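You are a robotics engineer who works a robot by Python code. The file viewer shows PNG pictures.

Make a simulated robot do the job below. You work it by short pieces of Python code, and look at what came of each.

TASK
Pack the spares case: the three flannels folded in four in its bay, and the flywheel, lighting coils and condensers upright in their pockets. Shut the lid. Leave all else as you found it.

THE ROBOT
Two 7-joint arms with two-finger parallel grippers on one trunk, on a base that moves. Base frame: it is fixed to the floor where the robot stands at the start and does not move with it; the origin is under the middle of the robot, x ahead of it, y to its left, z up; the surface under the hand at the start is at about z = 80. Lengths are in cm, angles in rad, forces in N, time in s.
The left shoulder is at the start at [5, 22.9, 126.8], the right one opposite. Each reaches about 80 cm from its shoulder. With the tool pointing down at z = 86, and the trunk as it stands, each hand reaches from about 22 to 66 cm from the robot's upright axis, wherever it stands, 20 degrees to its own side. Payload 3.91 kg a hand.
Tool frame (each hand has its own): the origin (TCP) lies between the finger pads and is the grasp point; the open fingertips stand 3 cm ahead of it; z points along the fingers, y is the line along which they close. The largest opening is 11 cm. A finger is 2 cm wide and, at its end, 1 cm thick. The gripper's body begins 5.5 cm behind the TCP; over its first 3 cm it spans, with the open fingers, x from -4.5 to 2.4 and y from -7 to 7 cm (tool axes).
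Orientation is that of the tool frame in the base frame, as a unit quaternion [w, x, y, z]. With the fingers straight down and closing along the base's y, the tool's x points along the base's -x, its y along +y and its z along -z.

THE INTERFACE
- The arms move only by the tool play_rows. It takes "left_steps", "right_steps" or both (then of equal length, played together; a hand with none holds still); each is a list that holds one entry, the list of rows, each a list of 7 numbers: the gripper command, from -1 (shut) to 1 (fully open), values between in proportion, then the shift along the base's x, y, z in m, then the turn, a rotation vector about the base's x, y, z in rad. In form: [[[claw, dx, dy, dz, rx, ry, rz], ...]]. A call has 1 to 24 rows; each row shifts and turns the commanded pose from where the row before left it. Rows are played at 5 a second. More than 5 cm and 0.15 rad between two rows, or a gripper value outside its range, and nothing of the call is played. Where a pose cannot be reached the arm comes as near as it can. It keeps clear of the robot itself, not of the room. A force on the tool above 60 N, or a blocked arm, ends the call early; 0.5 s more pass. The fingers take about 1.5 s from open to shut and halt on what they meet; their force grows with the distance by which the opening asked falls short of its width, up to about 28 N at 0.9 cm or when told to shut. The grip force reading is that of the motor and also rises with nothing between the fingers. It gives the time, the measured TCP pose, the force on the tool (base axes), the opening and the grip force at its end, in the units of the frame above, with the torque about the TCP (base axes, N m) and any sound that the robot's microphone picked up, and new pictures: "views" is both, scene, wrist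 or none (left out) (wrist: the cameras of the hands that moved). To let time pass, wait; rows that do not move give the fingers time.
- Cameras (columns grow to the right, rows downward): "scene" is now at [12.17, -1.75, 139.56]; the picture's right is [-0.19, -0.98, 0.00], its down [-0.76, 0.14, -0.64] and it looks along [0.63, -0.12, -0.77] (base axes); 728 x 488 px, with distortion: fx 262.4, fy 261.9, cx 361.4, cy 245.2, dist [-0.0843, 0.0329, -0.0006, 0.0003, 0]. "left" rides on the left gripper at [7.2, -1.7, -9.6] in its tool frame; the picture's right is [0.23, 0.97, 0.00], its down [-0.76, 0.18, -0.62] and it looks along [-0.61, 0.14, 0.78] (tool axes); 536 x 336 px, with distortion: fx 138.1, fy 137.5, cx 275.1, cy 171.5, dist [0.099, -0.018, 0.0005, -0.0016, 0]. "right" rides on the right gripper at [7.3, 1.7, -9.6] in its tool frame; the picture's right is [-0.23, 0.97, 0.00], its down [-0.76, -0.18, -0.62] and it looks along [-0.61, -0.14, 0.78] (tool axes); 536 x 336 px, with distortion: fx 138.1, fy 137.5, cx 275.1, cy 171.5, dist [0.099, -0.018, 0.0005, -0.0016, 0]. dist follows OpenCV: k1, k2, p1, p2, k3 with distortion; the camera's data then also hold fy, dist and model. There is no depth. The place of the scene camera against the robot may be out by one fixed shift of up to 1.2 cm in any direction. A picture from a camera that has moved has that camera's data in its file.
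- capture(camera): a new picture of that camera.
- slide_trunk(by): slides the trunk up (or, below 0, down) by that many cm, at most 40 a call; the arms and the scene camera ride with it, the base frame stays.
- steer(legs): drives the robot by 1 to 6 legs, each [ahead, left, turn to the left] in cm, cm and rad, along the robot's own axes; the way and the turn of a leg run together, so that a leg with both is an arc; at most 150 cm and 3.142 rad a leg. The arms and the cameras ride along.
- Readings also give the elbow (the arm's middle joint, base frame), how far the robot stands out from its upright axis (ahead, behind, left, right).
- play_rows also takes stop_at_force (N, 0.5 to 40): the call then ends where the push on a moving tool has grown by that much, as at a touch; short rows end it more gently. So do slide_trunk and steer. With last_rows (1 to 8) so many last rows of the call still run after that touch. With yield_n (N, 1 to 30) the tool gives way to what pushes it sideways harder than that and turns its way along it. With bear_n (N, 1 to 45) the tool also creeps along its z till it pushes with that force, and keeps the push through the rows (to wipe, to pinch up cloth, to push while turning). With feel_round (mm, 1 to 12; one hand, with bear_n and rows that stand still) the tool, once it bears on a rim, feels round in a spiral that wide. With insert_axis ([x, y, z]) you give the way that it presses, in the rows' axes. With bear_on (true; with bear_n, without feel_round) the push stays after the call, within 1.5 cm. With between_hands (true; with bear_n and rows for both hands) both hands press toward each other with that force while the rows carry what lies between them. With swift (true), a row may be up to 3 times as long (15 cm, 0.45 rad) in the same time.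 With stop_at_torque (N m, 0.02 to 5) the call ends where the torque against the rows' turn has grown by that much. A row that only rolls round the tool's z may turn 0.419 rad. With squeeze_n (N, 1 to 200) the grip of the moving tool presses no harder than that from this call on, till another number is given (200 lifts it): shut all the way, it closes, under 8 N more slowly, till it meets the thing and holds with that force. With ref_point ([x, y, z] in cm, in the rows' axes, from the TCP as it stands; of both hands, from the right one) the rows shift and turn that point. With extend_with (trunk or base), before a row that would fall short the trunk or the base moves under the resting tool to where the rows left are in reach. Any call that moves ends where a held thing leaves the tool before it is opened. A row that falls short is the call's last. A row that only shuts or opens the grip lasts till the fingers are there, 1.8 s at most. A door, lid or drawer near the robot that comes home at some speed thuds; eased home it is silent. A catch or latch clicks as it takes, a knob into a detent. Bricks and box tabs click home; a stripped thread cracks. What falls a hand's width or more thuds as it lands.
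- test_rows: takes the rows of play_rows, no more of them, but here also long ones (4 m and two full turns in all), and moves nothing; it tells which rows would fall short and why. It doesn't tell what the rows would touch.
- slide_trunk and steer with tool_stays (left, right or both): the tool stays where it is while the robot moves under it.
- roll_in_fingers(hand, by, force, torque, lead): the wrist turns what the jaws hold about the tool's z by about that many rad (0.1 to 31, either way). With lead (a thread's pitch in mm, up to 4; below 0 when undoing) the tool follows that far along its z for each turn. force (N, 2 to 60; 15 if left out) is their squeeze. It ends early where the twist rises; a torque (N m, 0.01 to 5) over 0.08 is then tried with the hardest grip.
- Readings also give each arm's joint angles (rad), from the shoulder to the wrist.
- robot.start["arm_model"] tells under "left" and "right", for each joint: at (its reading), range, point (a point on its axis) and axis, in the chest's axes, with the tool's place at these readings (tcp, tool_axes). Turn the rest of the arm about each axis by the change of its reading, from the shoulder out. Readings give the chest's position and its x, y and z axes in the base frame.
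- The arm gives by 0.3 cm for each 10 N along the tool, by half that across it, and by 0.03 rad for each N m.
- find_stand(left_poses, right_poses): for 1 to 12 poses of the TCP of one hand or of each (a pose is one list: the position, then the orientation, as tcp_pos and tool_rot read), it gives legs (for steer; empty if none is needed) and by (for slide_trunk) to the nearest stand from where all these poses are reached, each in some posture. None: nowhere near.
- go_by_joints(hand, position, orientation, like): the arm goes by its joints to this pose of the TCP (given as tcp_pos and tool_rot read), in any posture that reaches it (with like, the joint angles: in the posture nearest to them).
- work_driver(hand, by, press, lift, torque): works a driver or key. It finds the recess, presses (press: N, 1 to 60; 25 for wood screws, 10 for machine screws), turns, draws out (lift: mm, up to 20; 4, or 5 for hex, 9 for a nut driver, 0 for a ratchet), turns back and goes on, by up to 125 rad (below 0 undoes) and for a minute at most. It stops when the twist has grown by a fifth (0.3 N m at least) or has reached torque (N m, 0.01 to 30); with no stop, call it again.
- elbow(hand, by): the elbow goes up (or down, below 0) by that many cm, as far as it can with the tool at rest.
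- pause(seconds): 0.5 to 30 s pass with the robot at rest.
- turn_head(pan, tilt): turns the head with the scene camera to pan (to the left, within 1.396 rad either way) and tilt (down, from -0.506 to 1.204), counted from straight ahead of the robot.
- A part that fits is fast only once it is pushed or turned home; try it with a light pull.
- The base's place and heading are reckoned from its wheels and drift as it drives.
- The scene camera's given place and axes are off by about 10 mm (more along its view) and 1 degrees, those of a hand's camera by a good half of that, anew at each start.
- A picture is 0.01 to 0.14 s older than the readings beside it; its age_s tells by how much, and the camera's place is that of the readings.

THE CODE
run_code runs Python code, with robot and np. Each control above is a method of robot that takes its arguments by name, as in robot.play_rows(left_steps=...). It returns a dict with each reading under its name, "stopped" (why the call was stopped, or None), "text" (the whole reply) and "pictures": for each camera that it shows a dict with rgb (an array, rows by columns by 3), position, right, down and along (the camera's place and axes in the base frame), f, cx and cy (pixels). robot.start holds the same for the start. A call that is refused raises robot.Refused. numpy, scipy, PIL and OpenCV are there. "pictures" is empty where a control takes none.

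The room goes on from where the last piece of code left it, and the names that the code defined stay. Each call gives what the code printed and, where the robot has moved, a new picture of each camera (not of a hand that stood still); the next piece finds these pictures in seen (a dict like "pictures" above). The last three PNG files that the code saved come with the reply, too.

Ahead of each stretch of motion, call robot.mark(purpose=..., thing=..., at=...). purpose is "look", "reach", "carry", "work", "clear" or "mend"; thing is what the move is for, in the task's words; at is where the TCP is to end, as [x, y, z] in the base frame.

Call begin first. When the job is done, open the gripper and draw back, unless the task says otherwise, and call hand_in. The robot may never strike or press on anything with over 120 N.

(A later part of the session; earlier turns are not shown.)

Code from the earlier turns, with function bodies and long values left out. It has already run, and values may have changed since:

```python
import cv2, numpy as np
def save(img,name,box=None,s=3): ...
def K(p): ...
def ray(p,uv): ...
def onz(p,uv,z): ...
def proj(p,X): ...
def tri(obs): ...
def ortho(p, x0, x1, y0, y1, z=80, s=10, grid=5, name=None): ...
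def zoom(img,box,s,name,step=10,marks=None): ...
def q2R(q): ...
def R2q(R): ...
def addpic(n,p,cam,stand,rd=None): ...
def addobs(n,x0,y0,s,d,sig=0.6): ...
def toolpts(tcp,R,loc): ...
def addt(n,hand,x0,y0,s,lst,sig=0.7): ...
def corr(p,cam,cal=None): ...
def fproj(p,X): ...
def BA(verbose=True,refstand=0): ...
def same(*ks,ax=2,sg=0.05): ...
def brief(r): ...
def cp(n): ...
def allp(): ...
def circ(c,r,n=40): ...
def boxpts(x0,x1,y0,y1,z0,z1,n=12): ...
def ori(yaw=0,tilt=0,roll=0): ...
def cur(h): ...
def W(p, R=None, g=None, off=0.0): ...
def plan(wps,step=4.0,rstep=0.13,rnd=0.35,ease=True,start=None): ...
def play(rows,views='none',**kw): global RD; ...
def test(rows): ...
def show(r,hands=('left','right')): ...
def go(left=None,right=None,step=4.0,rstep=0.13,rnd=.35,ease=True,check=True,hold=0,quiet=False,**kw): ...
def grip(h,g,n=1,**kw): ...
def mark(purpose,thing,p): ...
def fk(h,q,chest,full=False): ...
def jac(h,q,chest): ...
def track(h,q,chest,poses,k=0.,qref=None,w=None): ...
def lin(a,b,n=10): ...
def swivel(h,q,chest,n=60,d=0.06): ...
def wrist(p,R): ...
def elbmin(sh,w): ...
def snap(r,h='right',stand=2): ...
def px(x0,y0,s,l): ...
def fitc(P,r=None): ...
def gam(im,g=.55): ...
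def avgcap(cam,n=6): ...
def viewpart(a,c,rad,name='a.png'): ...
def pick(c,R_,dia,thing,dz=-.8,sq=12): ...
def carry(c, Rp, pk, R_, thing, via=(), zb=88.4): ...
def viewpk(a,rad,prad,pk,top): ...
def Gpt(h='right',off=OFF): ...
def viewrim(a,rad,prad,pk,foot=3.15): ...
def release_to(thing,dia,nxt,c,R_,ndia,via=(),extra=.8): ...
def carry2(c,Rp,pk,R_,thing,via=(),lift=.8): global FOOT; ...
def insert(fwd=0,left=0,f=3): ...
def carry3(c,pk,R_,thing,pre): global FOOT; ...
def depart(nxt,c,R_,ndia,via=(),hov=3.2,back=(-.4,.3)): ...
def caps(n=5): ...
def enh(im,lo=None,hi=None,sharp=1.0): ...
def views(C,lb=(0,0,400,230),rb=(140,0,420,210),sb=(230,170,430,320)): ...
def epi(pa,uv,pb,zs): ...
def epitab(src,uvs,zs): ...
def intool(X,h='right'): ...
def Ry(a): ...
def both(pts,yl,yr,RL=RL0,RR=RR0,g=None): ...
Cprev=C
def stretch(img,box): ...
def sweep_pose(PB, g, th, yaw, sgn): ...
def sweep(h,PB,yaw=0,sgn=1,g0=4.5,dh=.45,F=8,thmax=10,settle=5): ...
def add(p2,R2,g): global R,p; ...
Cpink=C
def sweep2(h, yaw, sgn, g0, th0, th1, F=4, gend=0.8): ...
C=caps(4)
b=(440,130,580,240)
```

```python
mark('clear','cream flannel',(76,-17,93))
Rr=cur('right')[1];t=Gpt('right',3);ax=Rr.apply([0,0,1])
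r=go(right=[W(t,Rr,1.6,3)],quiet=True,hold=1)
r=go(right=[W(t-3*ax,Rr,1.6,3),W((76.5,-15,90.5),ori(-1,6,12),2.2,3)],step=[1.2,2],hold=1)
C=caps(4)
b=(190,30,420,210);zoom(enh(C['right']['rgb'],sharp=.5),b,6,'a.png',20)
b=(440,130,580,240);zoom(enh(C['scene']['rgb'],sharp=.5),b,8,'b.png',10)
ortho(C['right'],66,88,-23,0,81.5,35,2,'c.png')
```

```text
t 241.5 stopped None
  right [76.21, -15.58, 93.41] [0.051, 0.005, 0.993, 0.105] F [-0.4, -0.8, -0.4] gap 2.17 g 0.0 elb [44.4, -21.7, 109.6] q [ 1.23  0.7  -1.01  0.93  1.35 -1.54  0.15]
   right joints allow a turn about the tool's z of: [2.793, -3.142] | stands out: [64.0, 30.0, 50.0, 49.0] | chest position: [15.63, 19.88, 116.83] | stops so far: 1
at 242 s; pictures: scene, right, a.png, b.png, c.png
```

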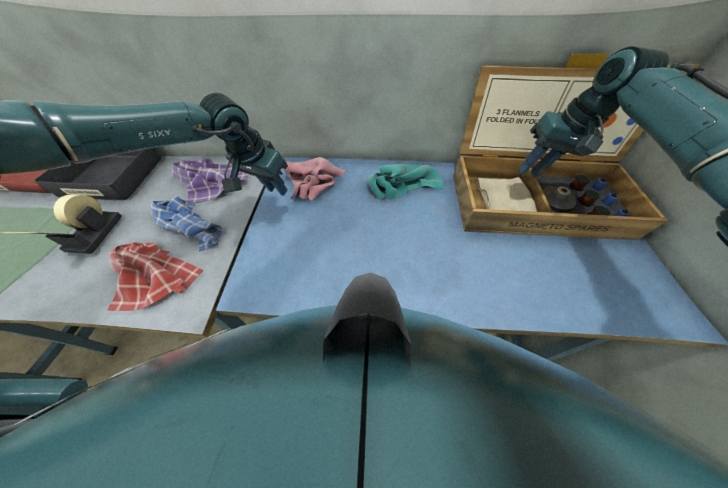

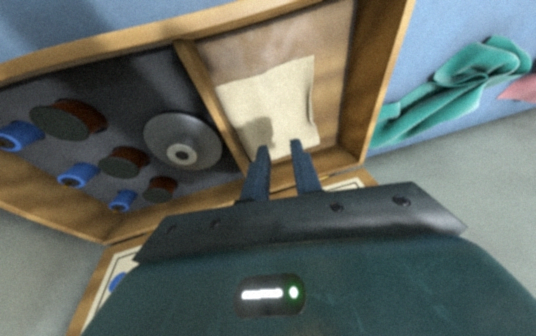

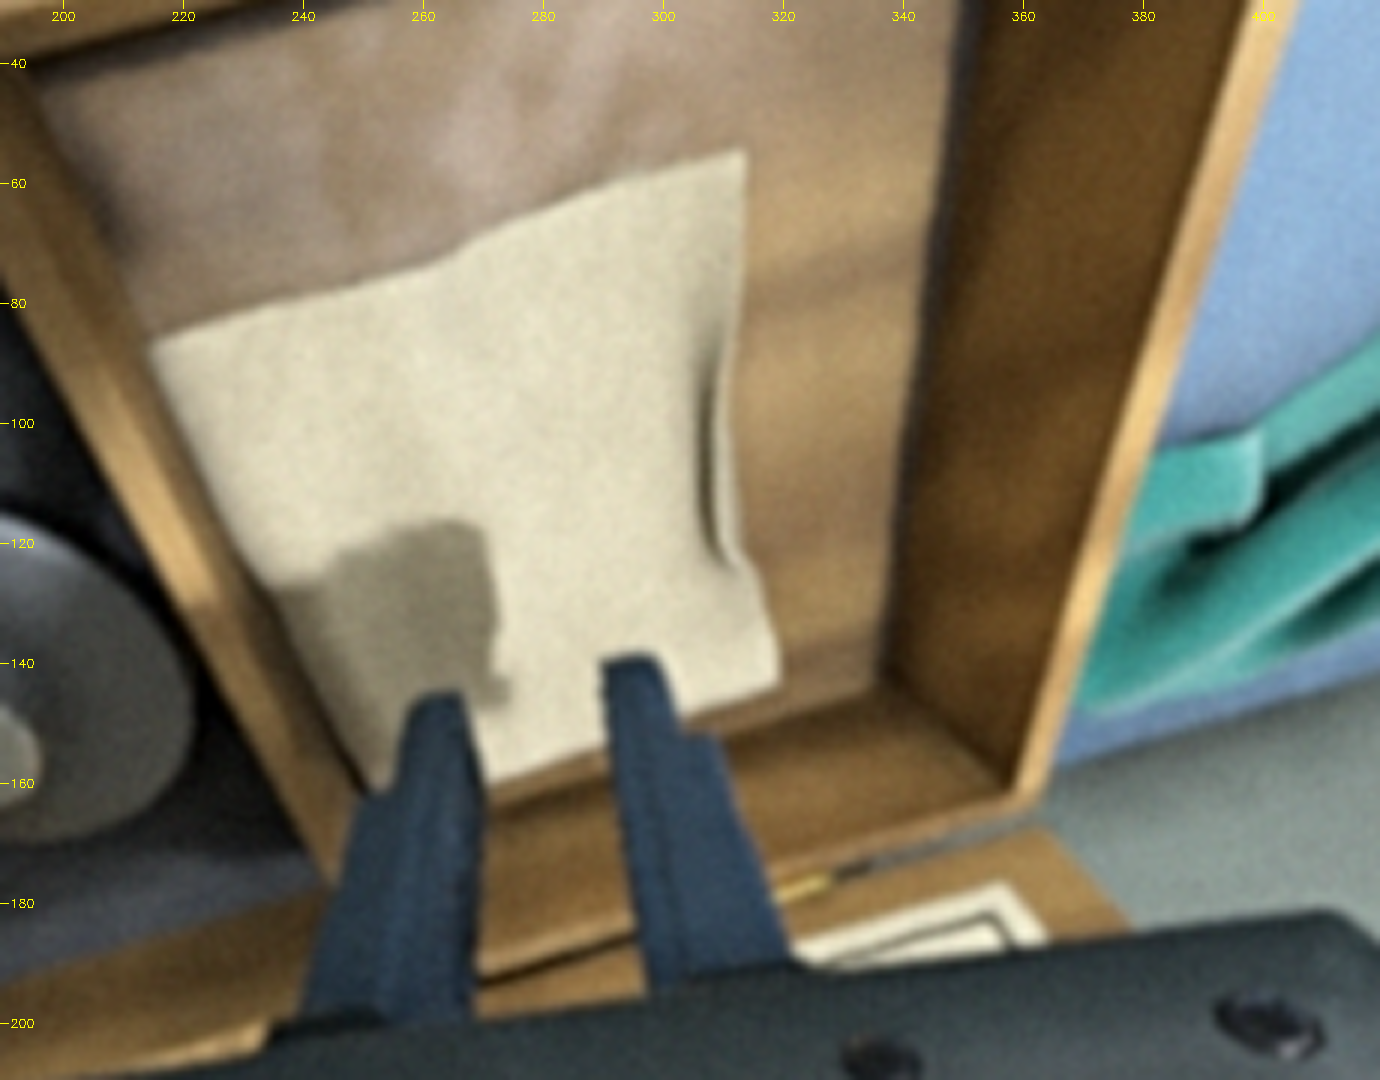

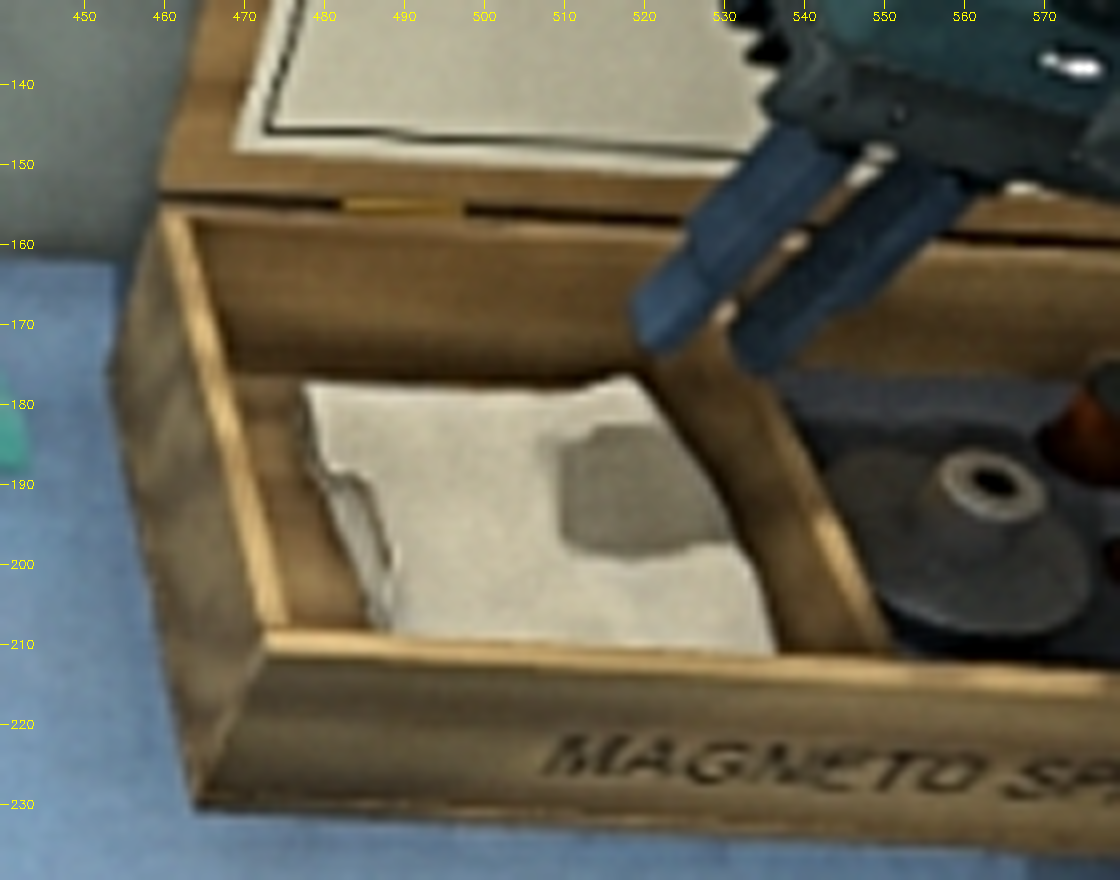

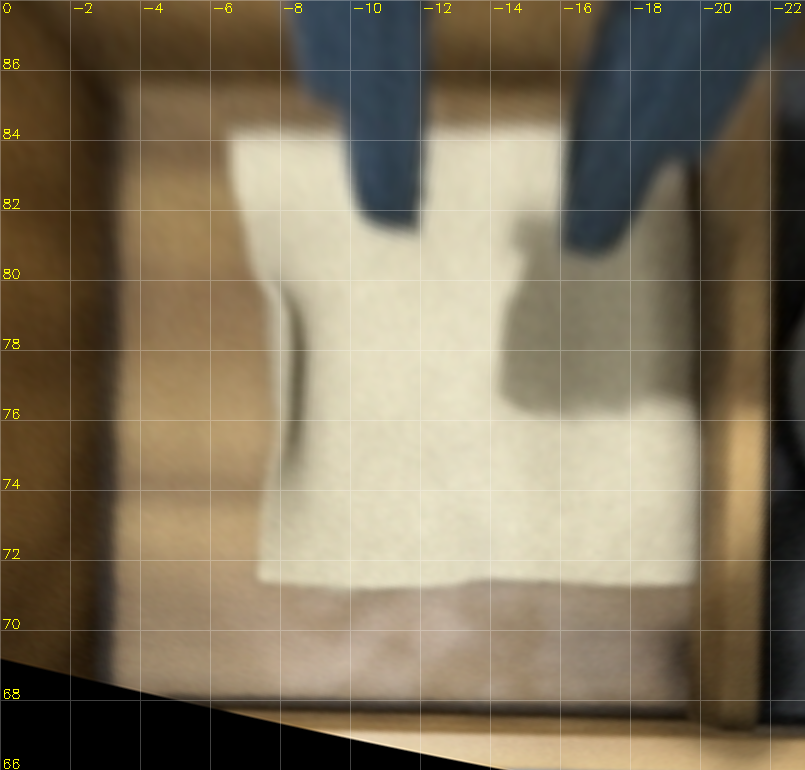

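```python
C=caps(8)
print('tip',tri([(C['scene'],(290.8,197.8)),(Cprev['left'],(186,109)),(C['left'],(267,134))]))
print('base',tri([(C['scene'],(294,183.5)),(Cprev['left'],(157,97))]))
for uv in [(273,141),(274.5,160),(269,150)]:
    print(uv)
    for z in (80,81,82,83):
        X=onz(C['left'],uv,z);print('  ',X,'scene',np.round(fproj(C['scene'],X),1),'prev',np.round(fproj(Cprev['left'],X),1))
print('far corner',tri([(C['scene'],(345.3,170)),(C['right'],(496,97))]))
b=(245,120,300,175);zoom(enh(C['left']['rgb'],sharp=.6),b,18,'a.png',5)
b=(365,20,536,160);zoom(enh(C['right']['rgb'],sharp=.6),b,8,'b.png',10)
b=(280,170,320,205);zoom(enh(C['scene']['rgb'],sharp=.6),b,26,'c.png',5)
```

```text
tip (array([74.172, 41.559, 81.6  ]), [0.22094894750331423, 0.09785298211764089, 0.12936559391253263])
base (array([77.639, 41.003, 83.531]), [0.11337110821105682, 0.11337110821106153])
(273, 141)
   [76.627 41.817 80.   ] scene [[292.8 196.3]] prev [[185.2  98.8]]
   [75.784 42.056 81.   ] scene [[290.4 195.8]] prev [[183.3 104.6]]
   [74.942 42.295 82.   ] scene [[287.9 195.3]] prev [[181.3 110.6]]
   [74.099 42.534 83.   ] scene [[285.3 194.8]] prev [[179.3 116.9]]
(274.5, 160)
   [81.047 41.296 80.   ] scene [[298.  185.1]] prev [[166.5  81.3]]
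   [79.938 41.566 81.   ] scene [[295.5 185.1]] prev [[165.4  87.9]]
   [78.83  41.836 82.   ] scene [[292.8 185.1]] prev [[164.2  94.7]]
   [77.722 42.106 83.   ] scene [[290.1 185. ]] prev [[163.  101.8]]
(269, 150)
   [78.476 40.798 80.   ] scene [[297.9 191.6]] prev [[175.4  86.6]]
   [77.522 41.098 81.   ] scene [[295.3 191.3]] prev [[173.9  93.1]]
   [76.568 41.398 82.   ] scene [[292.6 191. ]] prev [[172.4  99.9]]
   [75.614 41.698 83.   ] scene [[289.8 190.7]] prev [[170.7 106.9]]
far corner (array([88.099, 28.76 , 79.912]), [0.10804522093633291, 0.10804522093637557])
at 242 s; pictures: a.png, b.png, c.png
```

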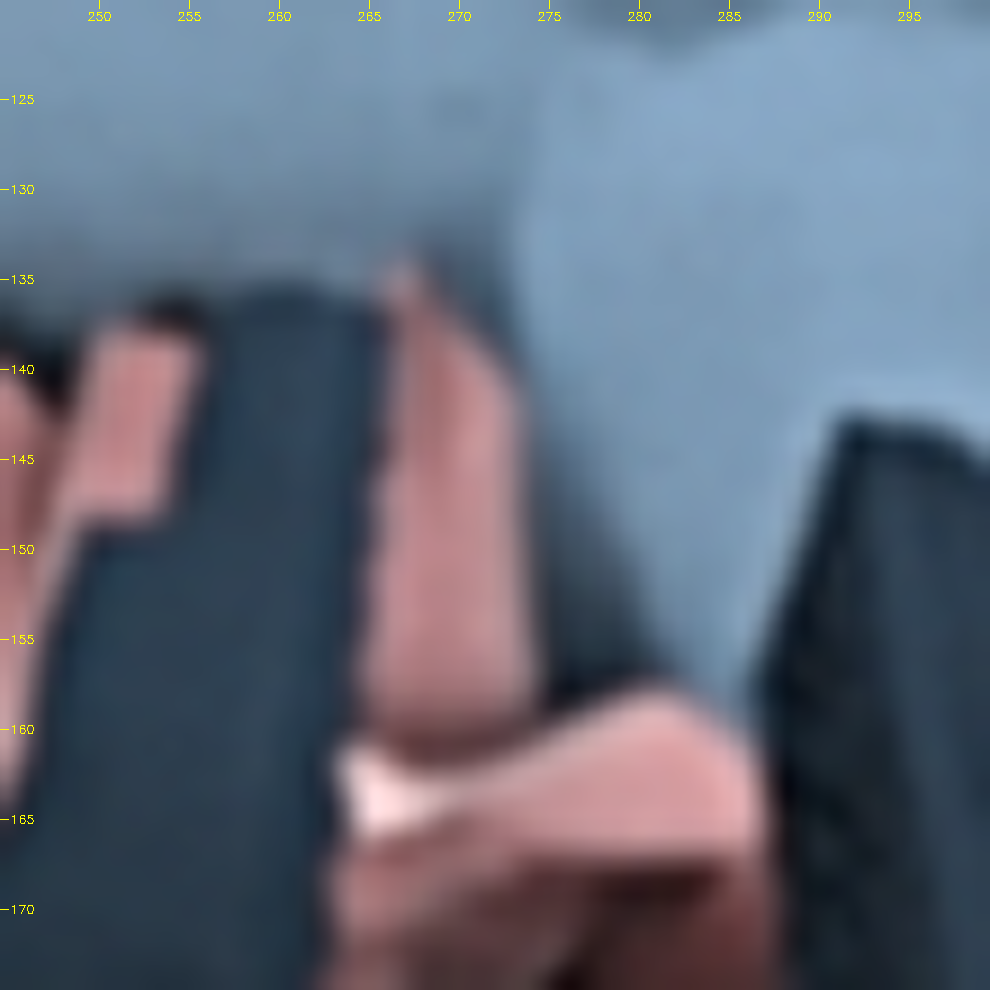

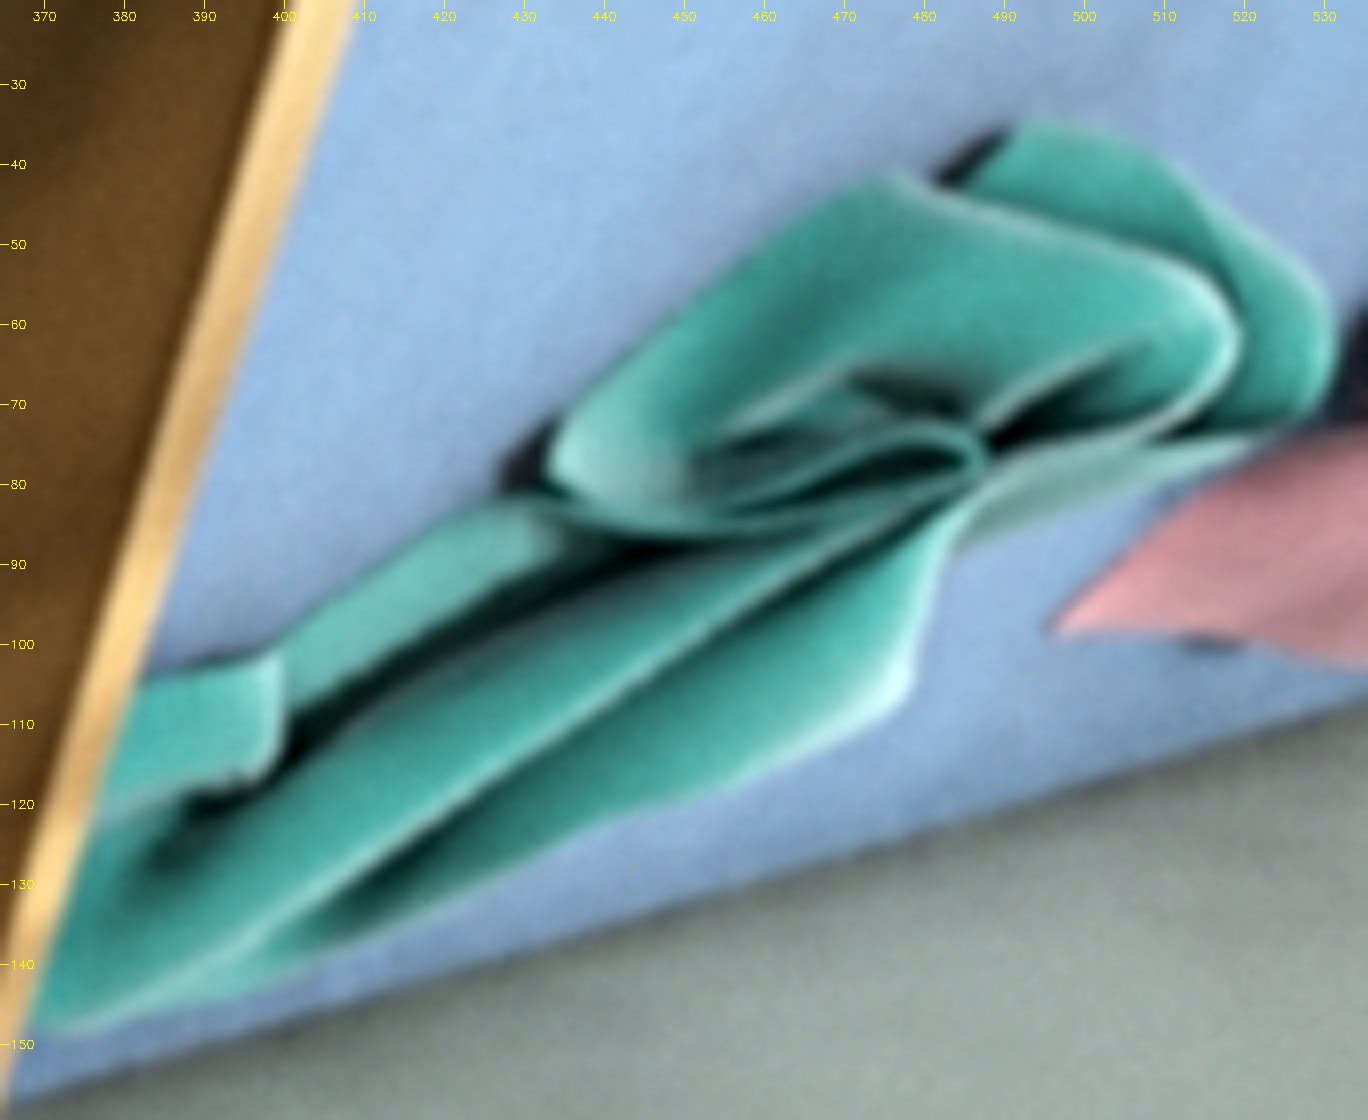

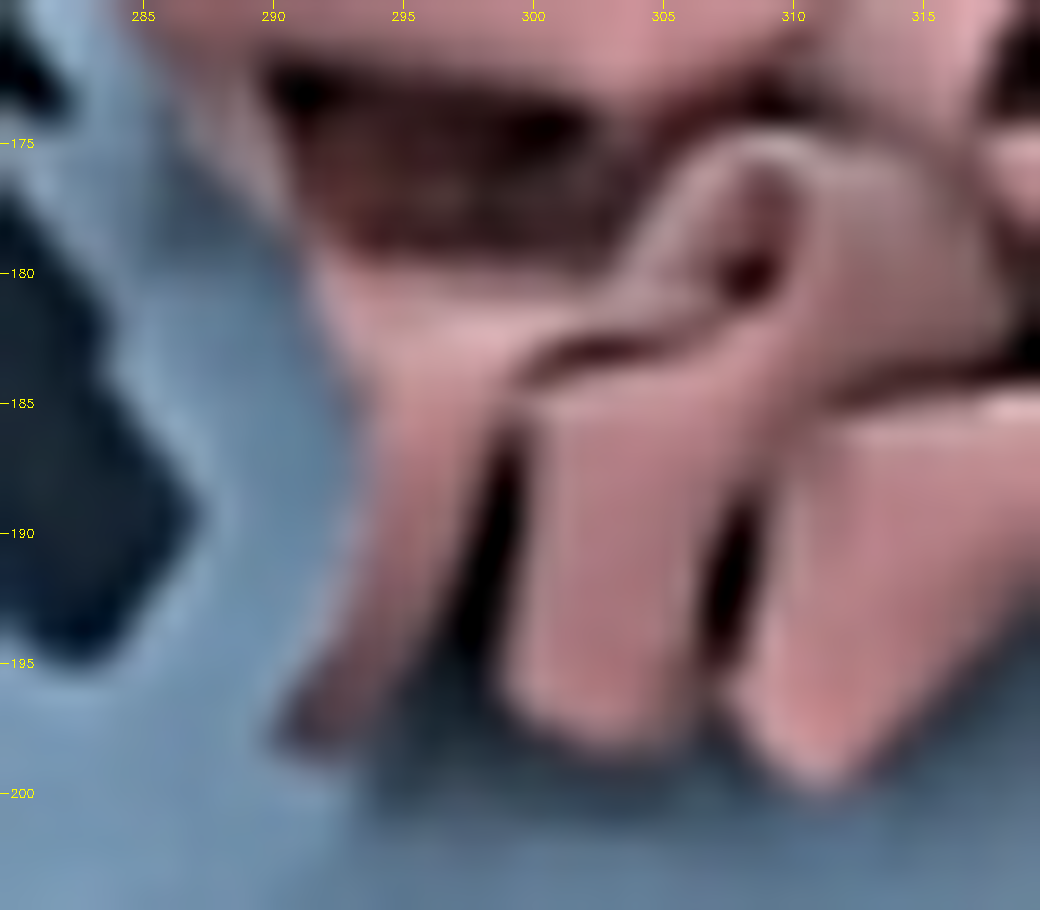

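```python
Rg=ori(172,-40);d=Rg.apply([0,0,1]);print(d,Rg.apply([1,0,0]))
Tp=np.array([75.8,41.6,80.8])
mark('reach','pink flannel',Tp-6.5*d)
wl=[W((71.5,43,87),ori(40,3),2.2,3),W((71.5,42.5,86.5),ori(110,-18),2.2,3),W(Tp-3.5*d,Rg,2.2,3)]
wr=[W((71,-8,93.5),ori(22,14,6),2.6,3),W((65,1,94),ori(48,32),3,3),W((60,10,93),ori(72,50),3,3)]
r=go(left=wl,right=wr,step=3,rstep=.145,hold=1)
C=caps(6)
b=(220,70,340,190);zoom(enh(C['left']['rgb'],sharp=.5),b,10,'a.png',10)
b=(250,140,360,220);zoom(enh(C['scene']['rgb'],sharp=.5),b,10,'b.png',10)
```

```text
[ 0.637 -0.089 -0.766] [ 0.759 -0.107  0.643]
t 247.6 stopped None
  left [71.66, 42.08, 85.77] [0.024, 0.937, -0.068, 0.343] F [0.6, -0.1, 1.2] gap 2.16 g 0.0 elb [41.19, 65.3, 110.7] q [ 1.3   0.87 -1.75  1.75 -2.5   0.82  1.16]
  right [59.33, 7.81, 94.96] [0.343, -0.532, 0.734, 0.247] F [-1.4, -2.5, -1.6] gap 3.07 g 0.0 elb [34.38, -27.89, 104.31] q [ 0.77  0.98 -0.93  2.03  1.54 -0.88 -0.48]
   left joints allow a turn about the tool's z of: [4.712, -2.793] | right joints allow a turn about the tool's z of: [3.491, -2.443] | stands out: [59.0, 30.0, 52.0, 55.0] | chest position: [15.64, 19.88, 116.74] | stops so far: 1
at 248 s; pictures: scene, right, left, a.png, b.png
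```

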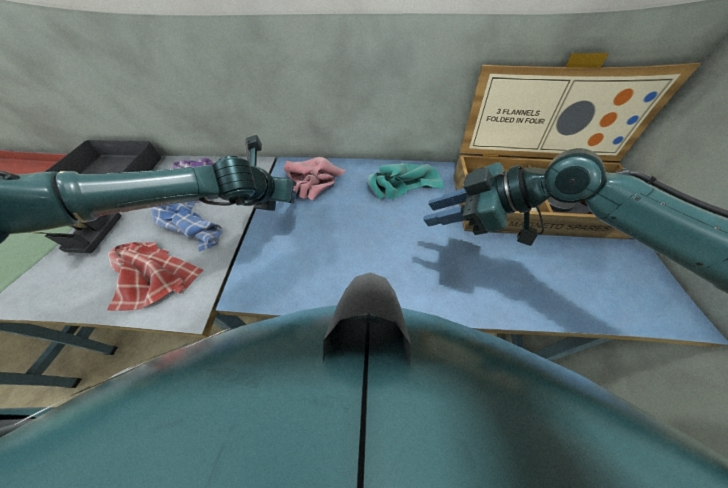

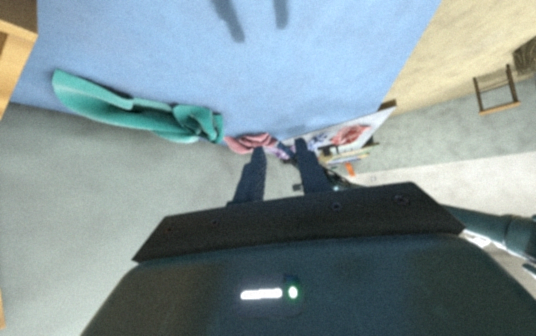

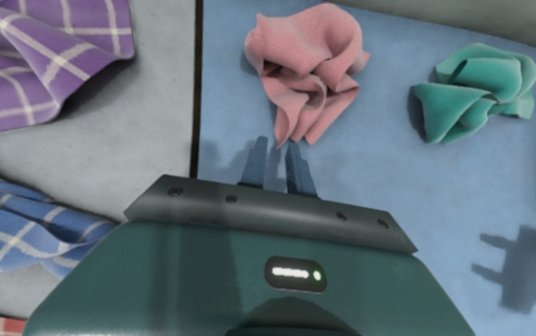

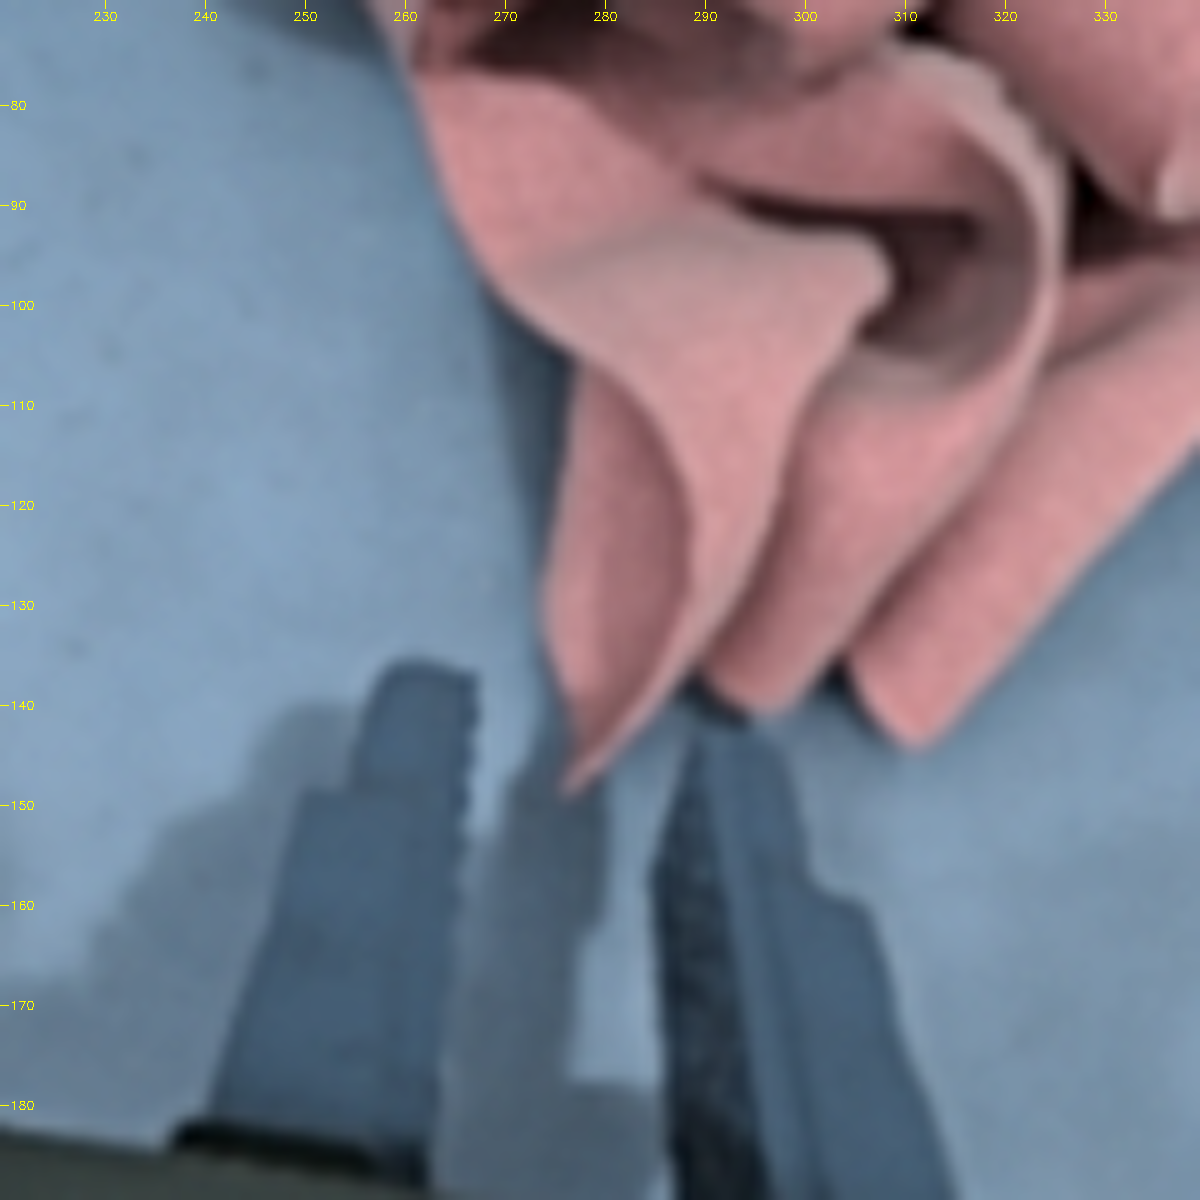

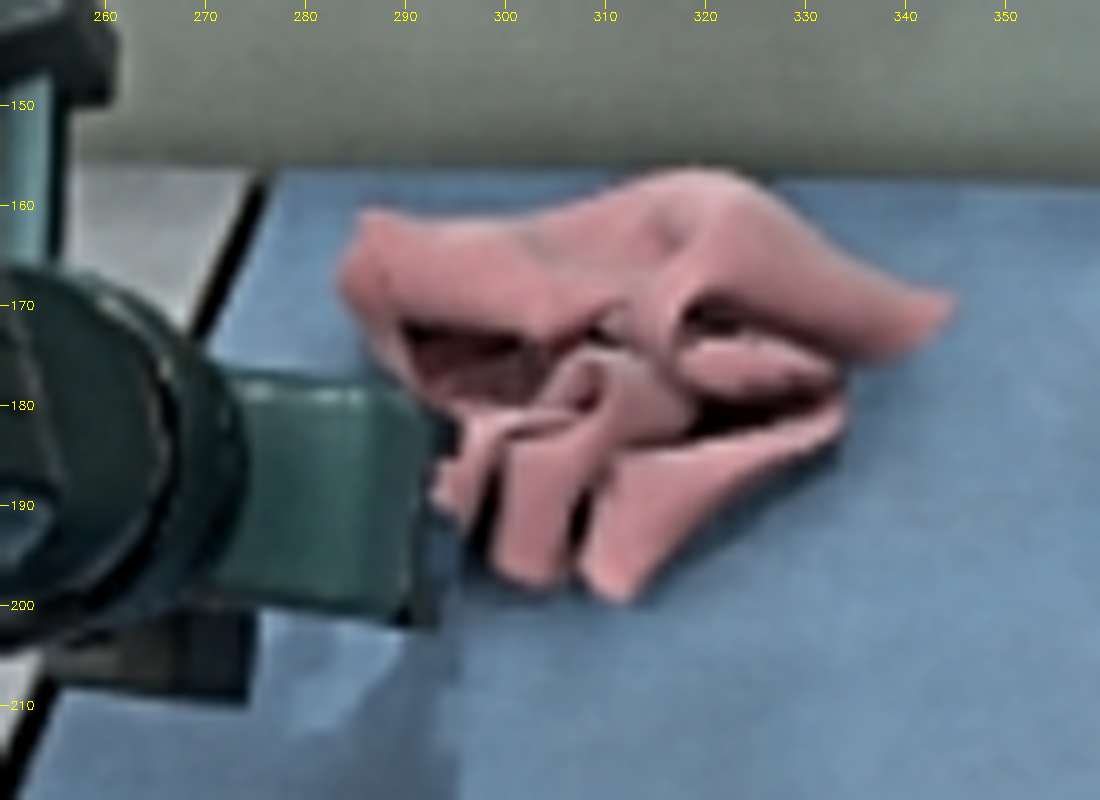

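```python
print(tri([(C['left'],(276,149)),(Cpink['left'],(267,134)),(Cprev['left'],(186,109))]))
print(tri([(C['left'],(274,131)),(Cpink['left'],(273,141))]))
def fingers(T,R,g):
    return np.array([T+R.apply([x,s*y,z]) for s in(-1,1) for y in(g/2,g/2+1) for x in(-1,1) for z in(0,-1.5)])
for z in (81,82,83):print(onz(C['left'],(286,135),z),onz(C['left'],(292,130),z))
Rg=ori(166,-40);Tp=np.array([75.6,41.3,80.85])
b=(240,90,330,180);zoom(enh(C['left']['rgb'],sharp=.5),b,12,'a.png',10,marks=[fproj(C['left'],X) for X in fingers(Tp,Rg,2.3)])
```

```text
(array([73.894, 41.522, 81.648]), [0.10759866445357419, 0.11865721941285362, 0.05444480023025908])
(array([76.389, 41.743, 80.244]), [0.12771717427948776, 0.12771717427947177])
[75.744 40.177 81.   ] [76.422 39.433 81.   ]
[75.456 40.384 82.   ] [76.094 39.683 82.   ]
[75.168 40.59  83.   ] [75.766 39.934 83.   ]
at 248 s; pictures: a.png
```

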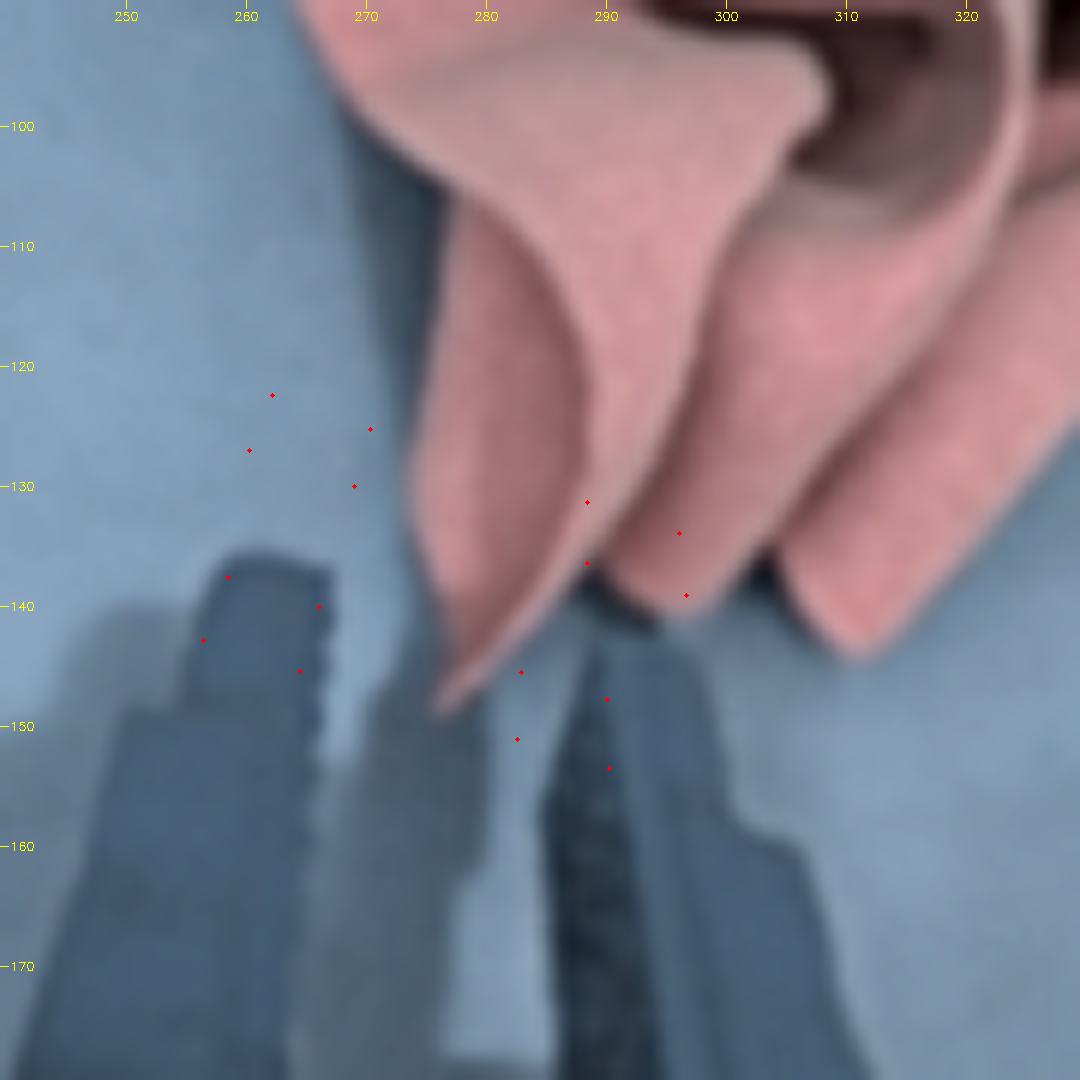

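```python
Rg=ori(160,-40);d=Rg.apply([0,0,1]);Tp=np.array([75.4,40.9,80.85])
mark('reach','pink flannel',Tp-3*d)
r=go(left=[W(Tp-2*d,Rg,2.5,3),W(Tp,Rg,2.5,3)],step=1.2,quiet=True)
C=caps(4)
b=(240,100,330,190);zoom(enh(C['left']['rgb'],sharp=.5),b,11,'a.png',10)
```

```text
at 249 s; pictures: scene, left, a.png
```

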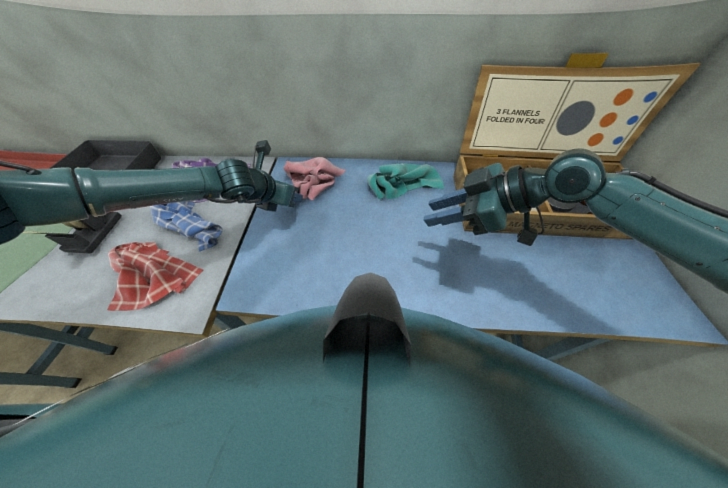

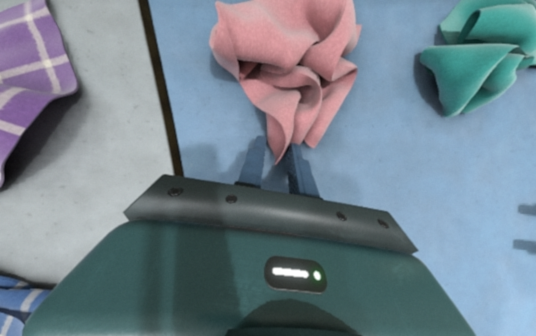

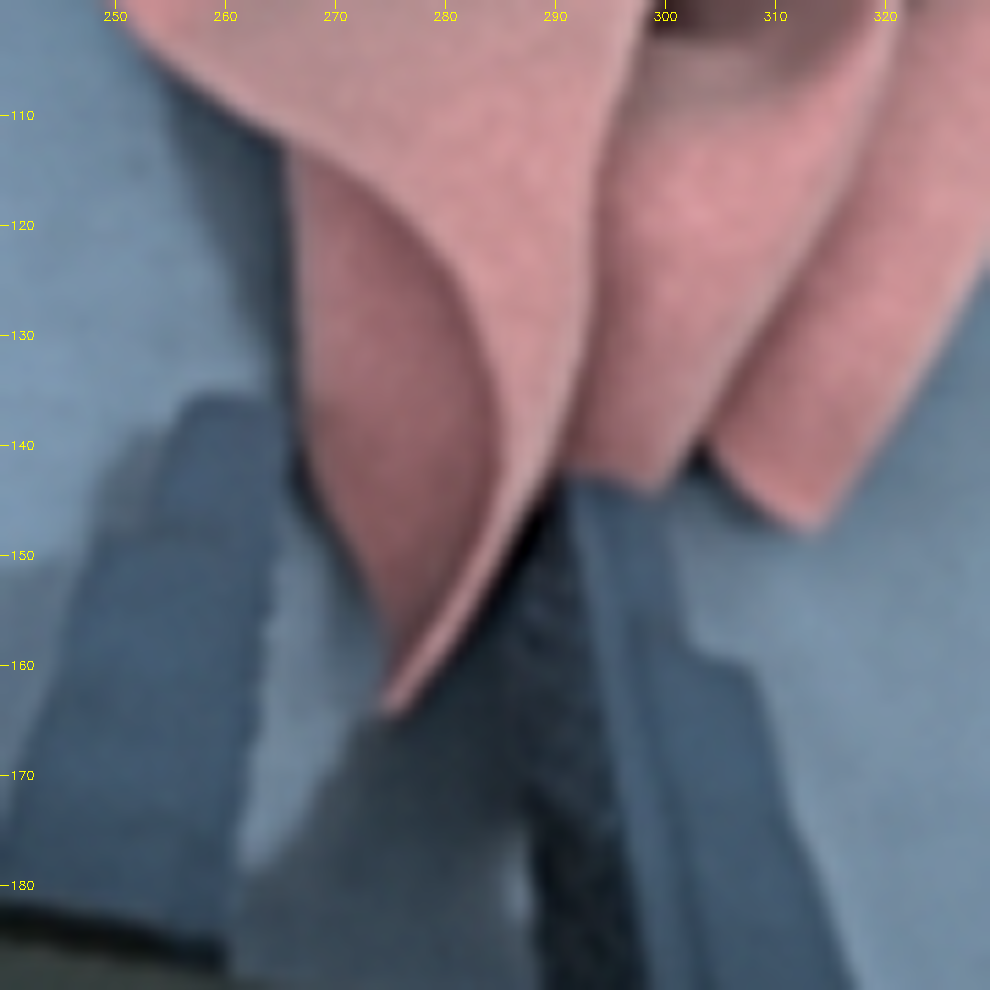

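```python
r=grip('left',0,n=2)
mark('carry','pink flannel',(62,34,115))
r=go(left=[W((74.5,41,85),ori(158,-35),None,3),W((68,38,100),ori(110,-12),None,3),W((62,34,112.5),ori(50,10),None,3)],step=[1.8,2.6,2.4],hold=6)
C=caps(4)
views(C,(100,0,460,210),(140,0,420,210),(200,20,440,300))
```

```text
t 249.9 stopped None
  left [73.62, 41.64, 83.15] [0.06, 0.926, -0.165, 0.335] F [0.5, 0.0, 1.1] gap 0.2 g 27.5 elb [42.39, 64.19, 110.9] q [ 1.33  0.82 -1.84  1.58 -2.32  0.56  0.87]
   left joints allow a turn about the tool's z of: [4.712, -3.316] | stands out: [61.0, 30.0, 51.0, 55.0] | chest position: [15.64, 19.88, 116.78] | stops so far: 1
t 255.7 stopped None
  left [61.7, 33.59, 115.5] [0.078, -0.422, 0.903, 0.037] F [0.3, 0.3, 0.7] gap 0.2 g 27.9 elb [45.0, 57.0, 129.81] q [ 2.07  0.54 -1.68  1.66 -1.29  1.76 -1.18]
   left joints allow a turn about the tool's z of: [1.745, -4.538] | stands out: [51.0, 30.0, 43.0, 55.0] | chest position: [15.63, 19.88, 116.74] | stops so far: 1
at 258 s; pictures: scene, left, a.png, b.png, c.png
```

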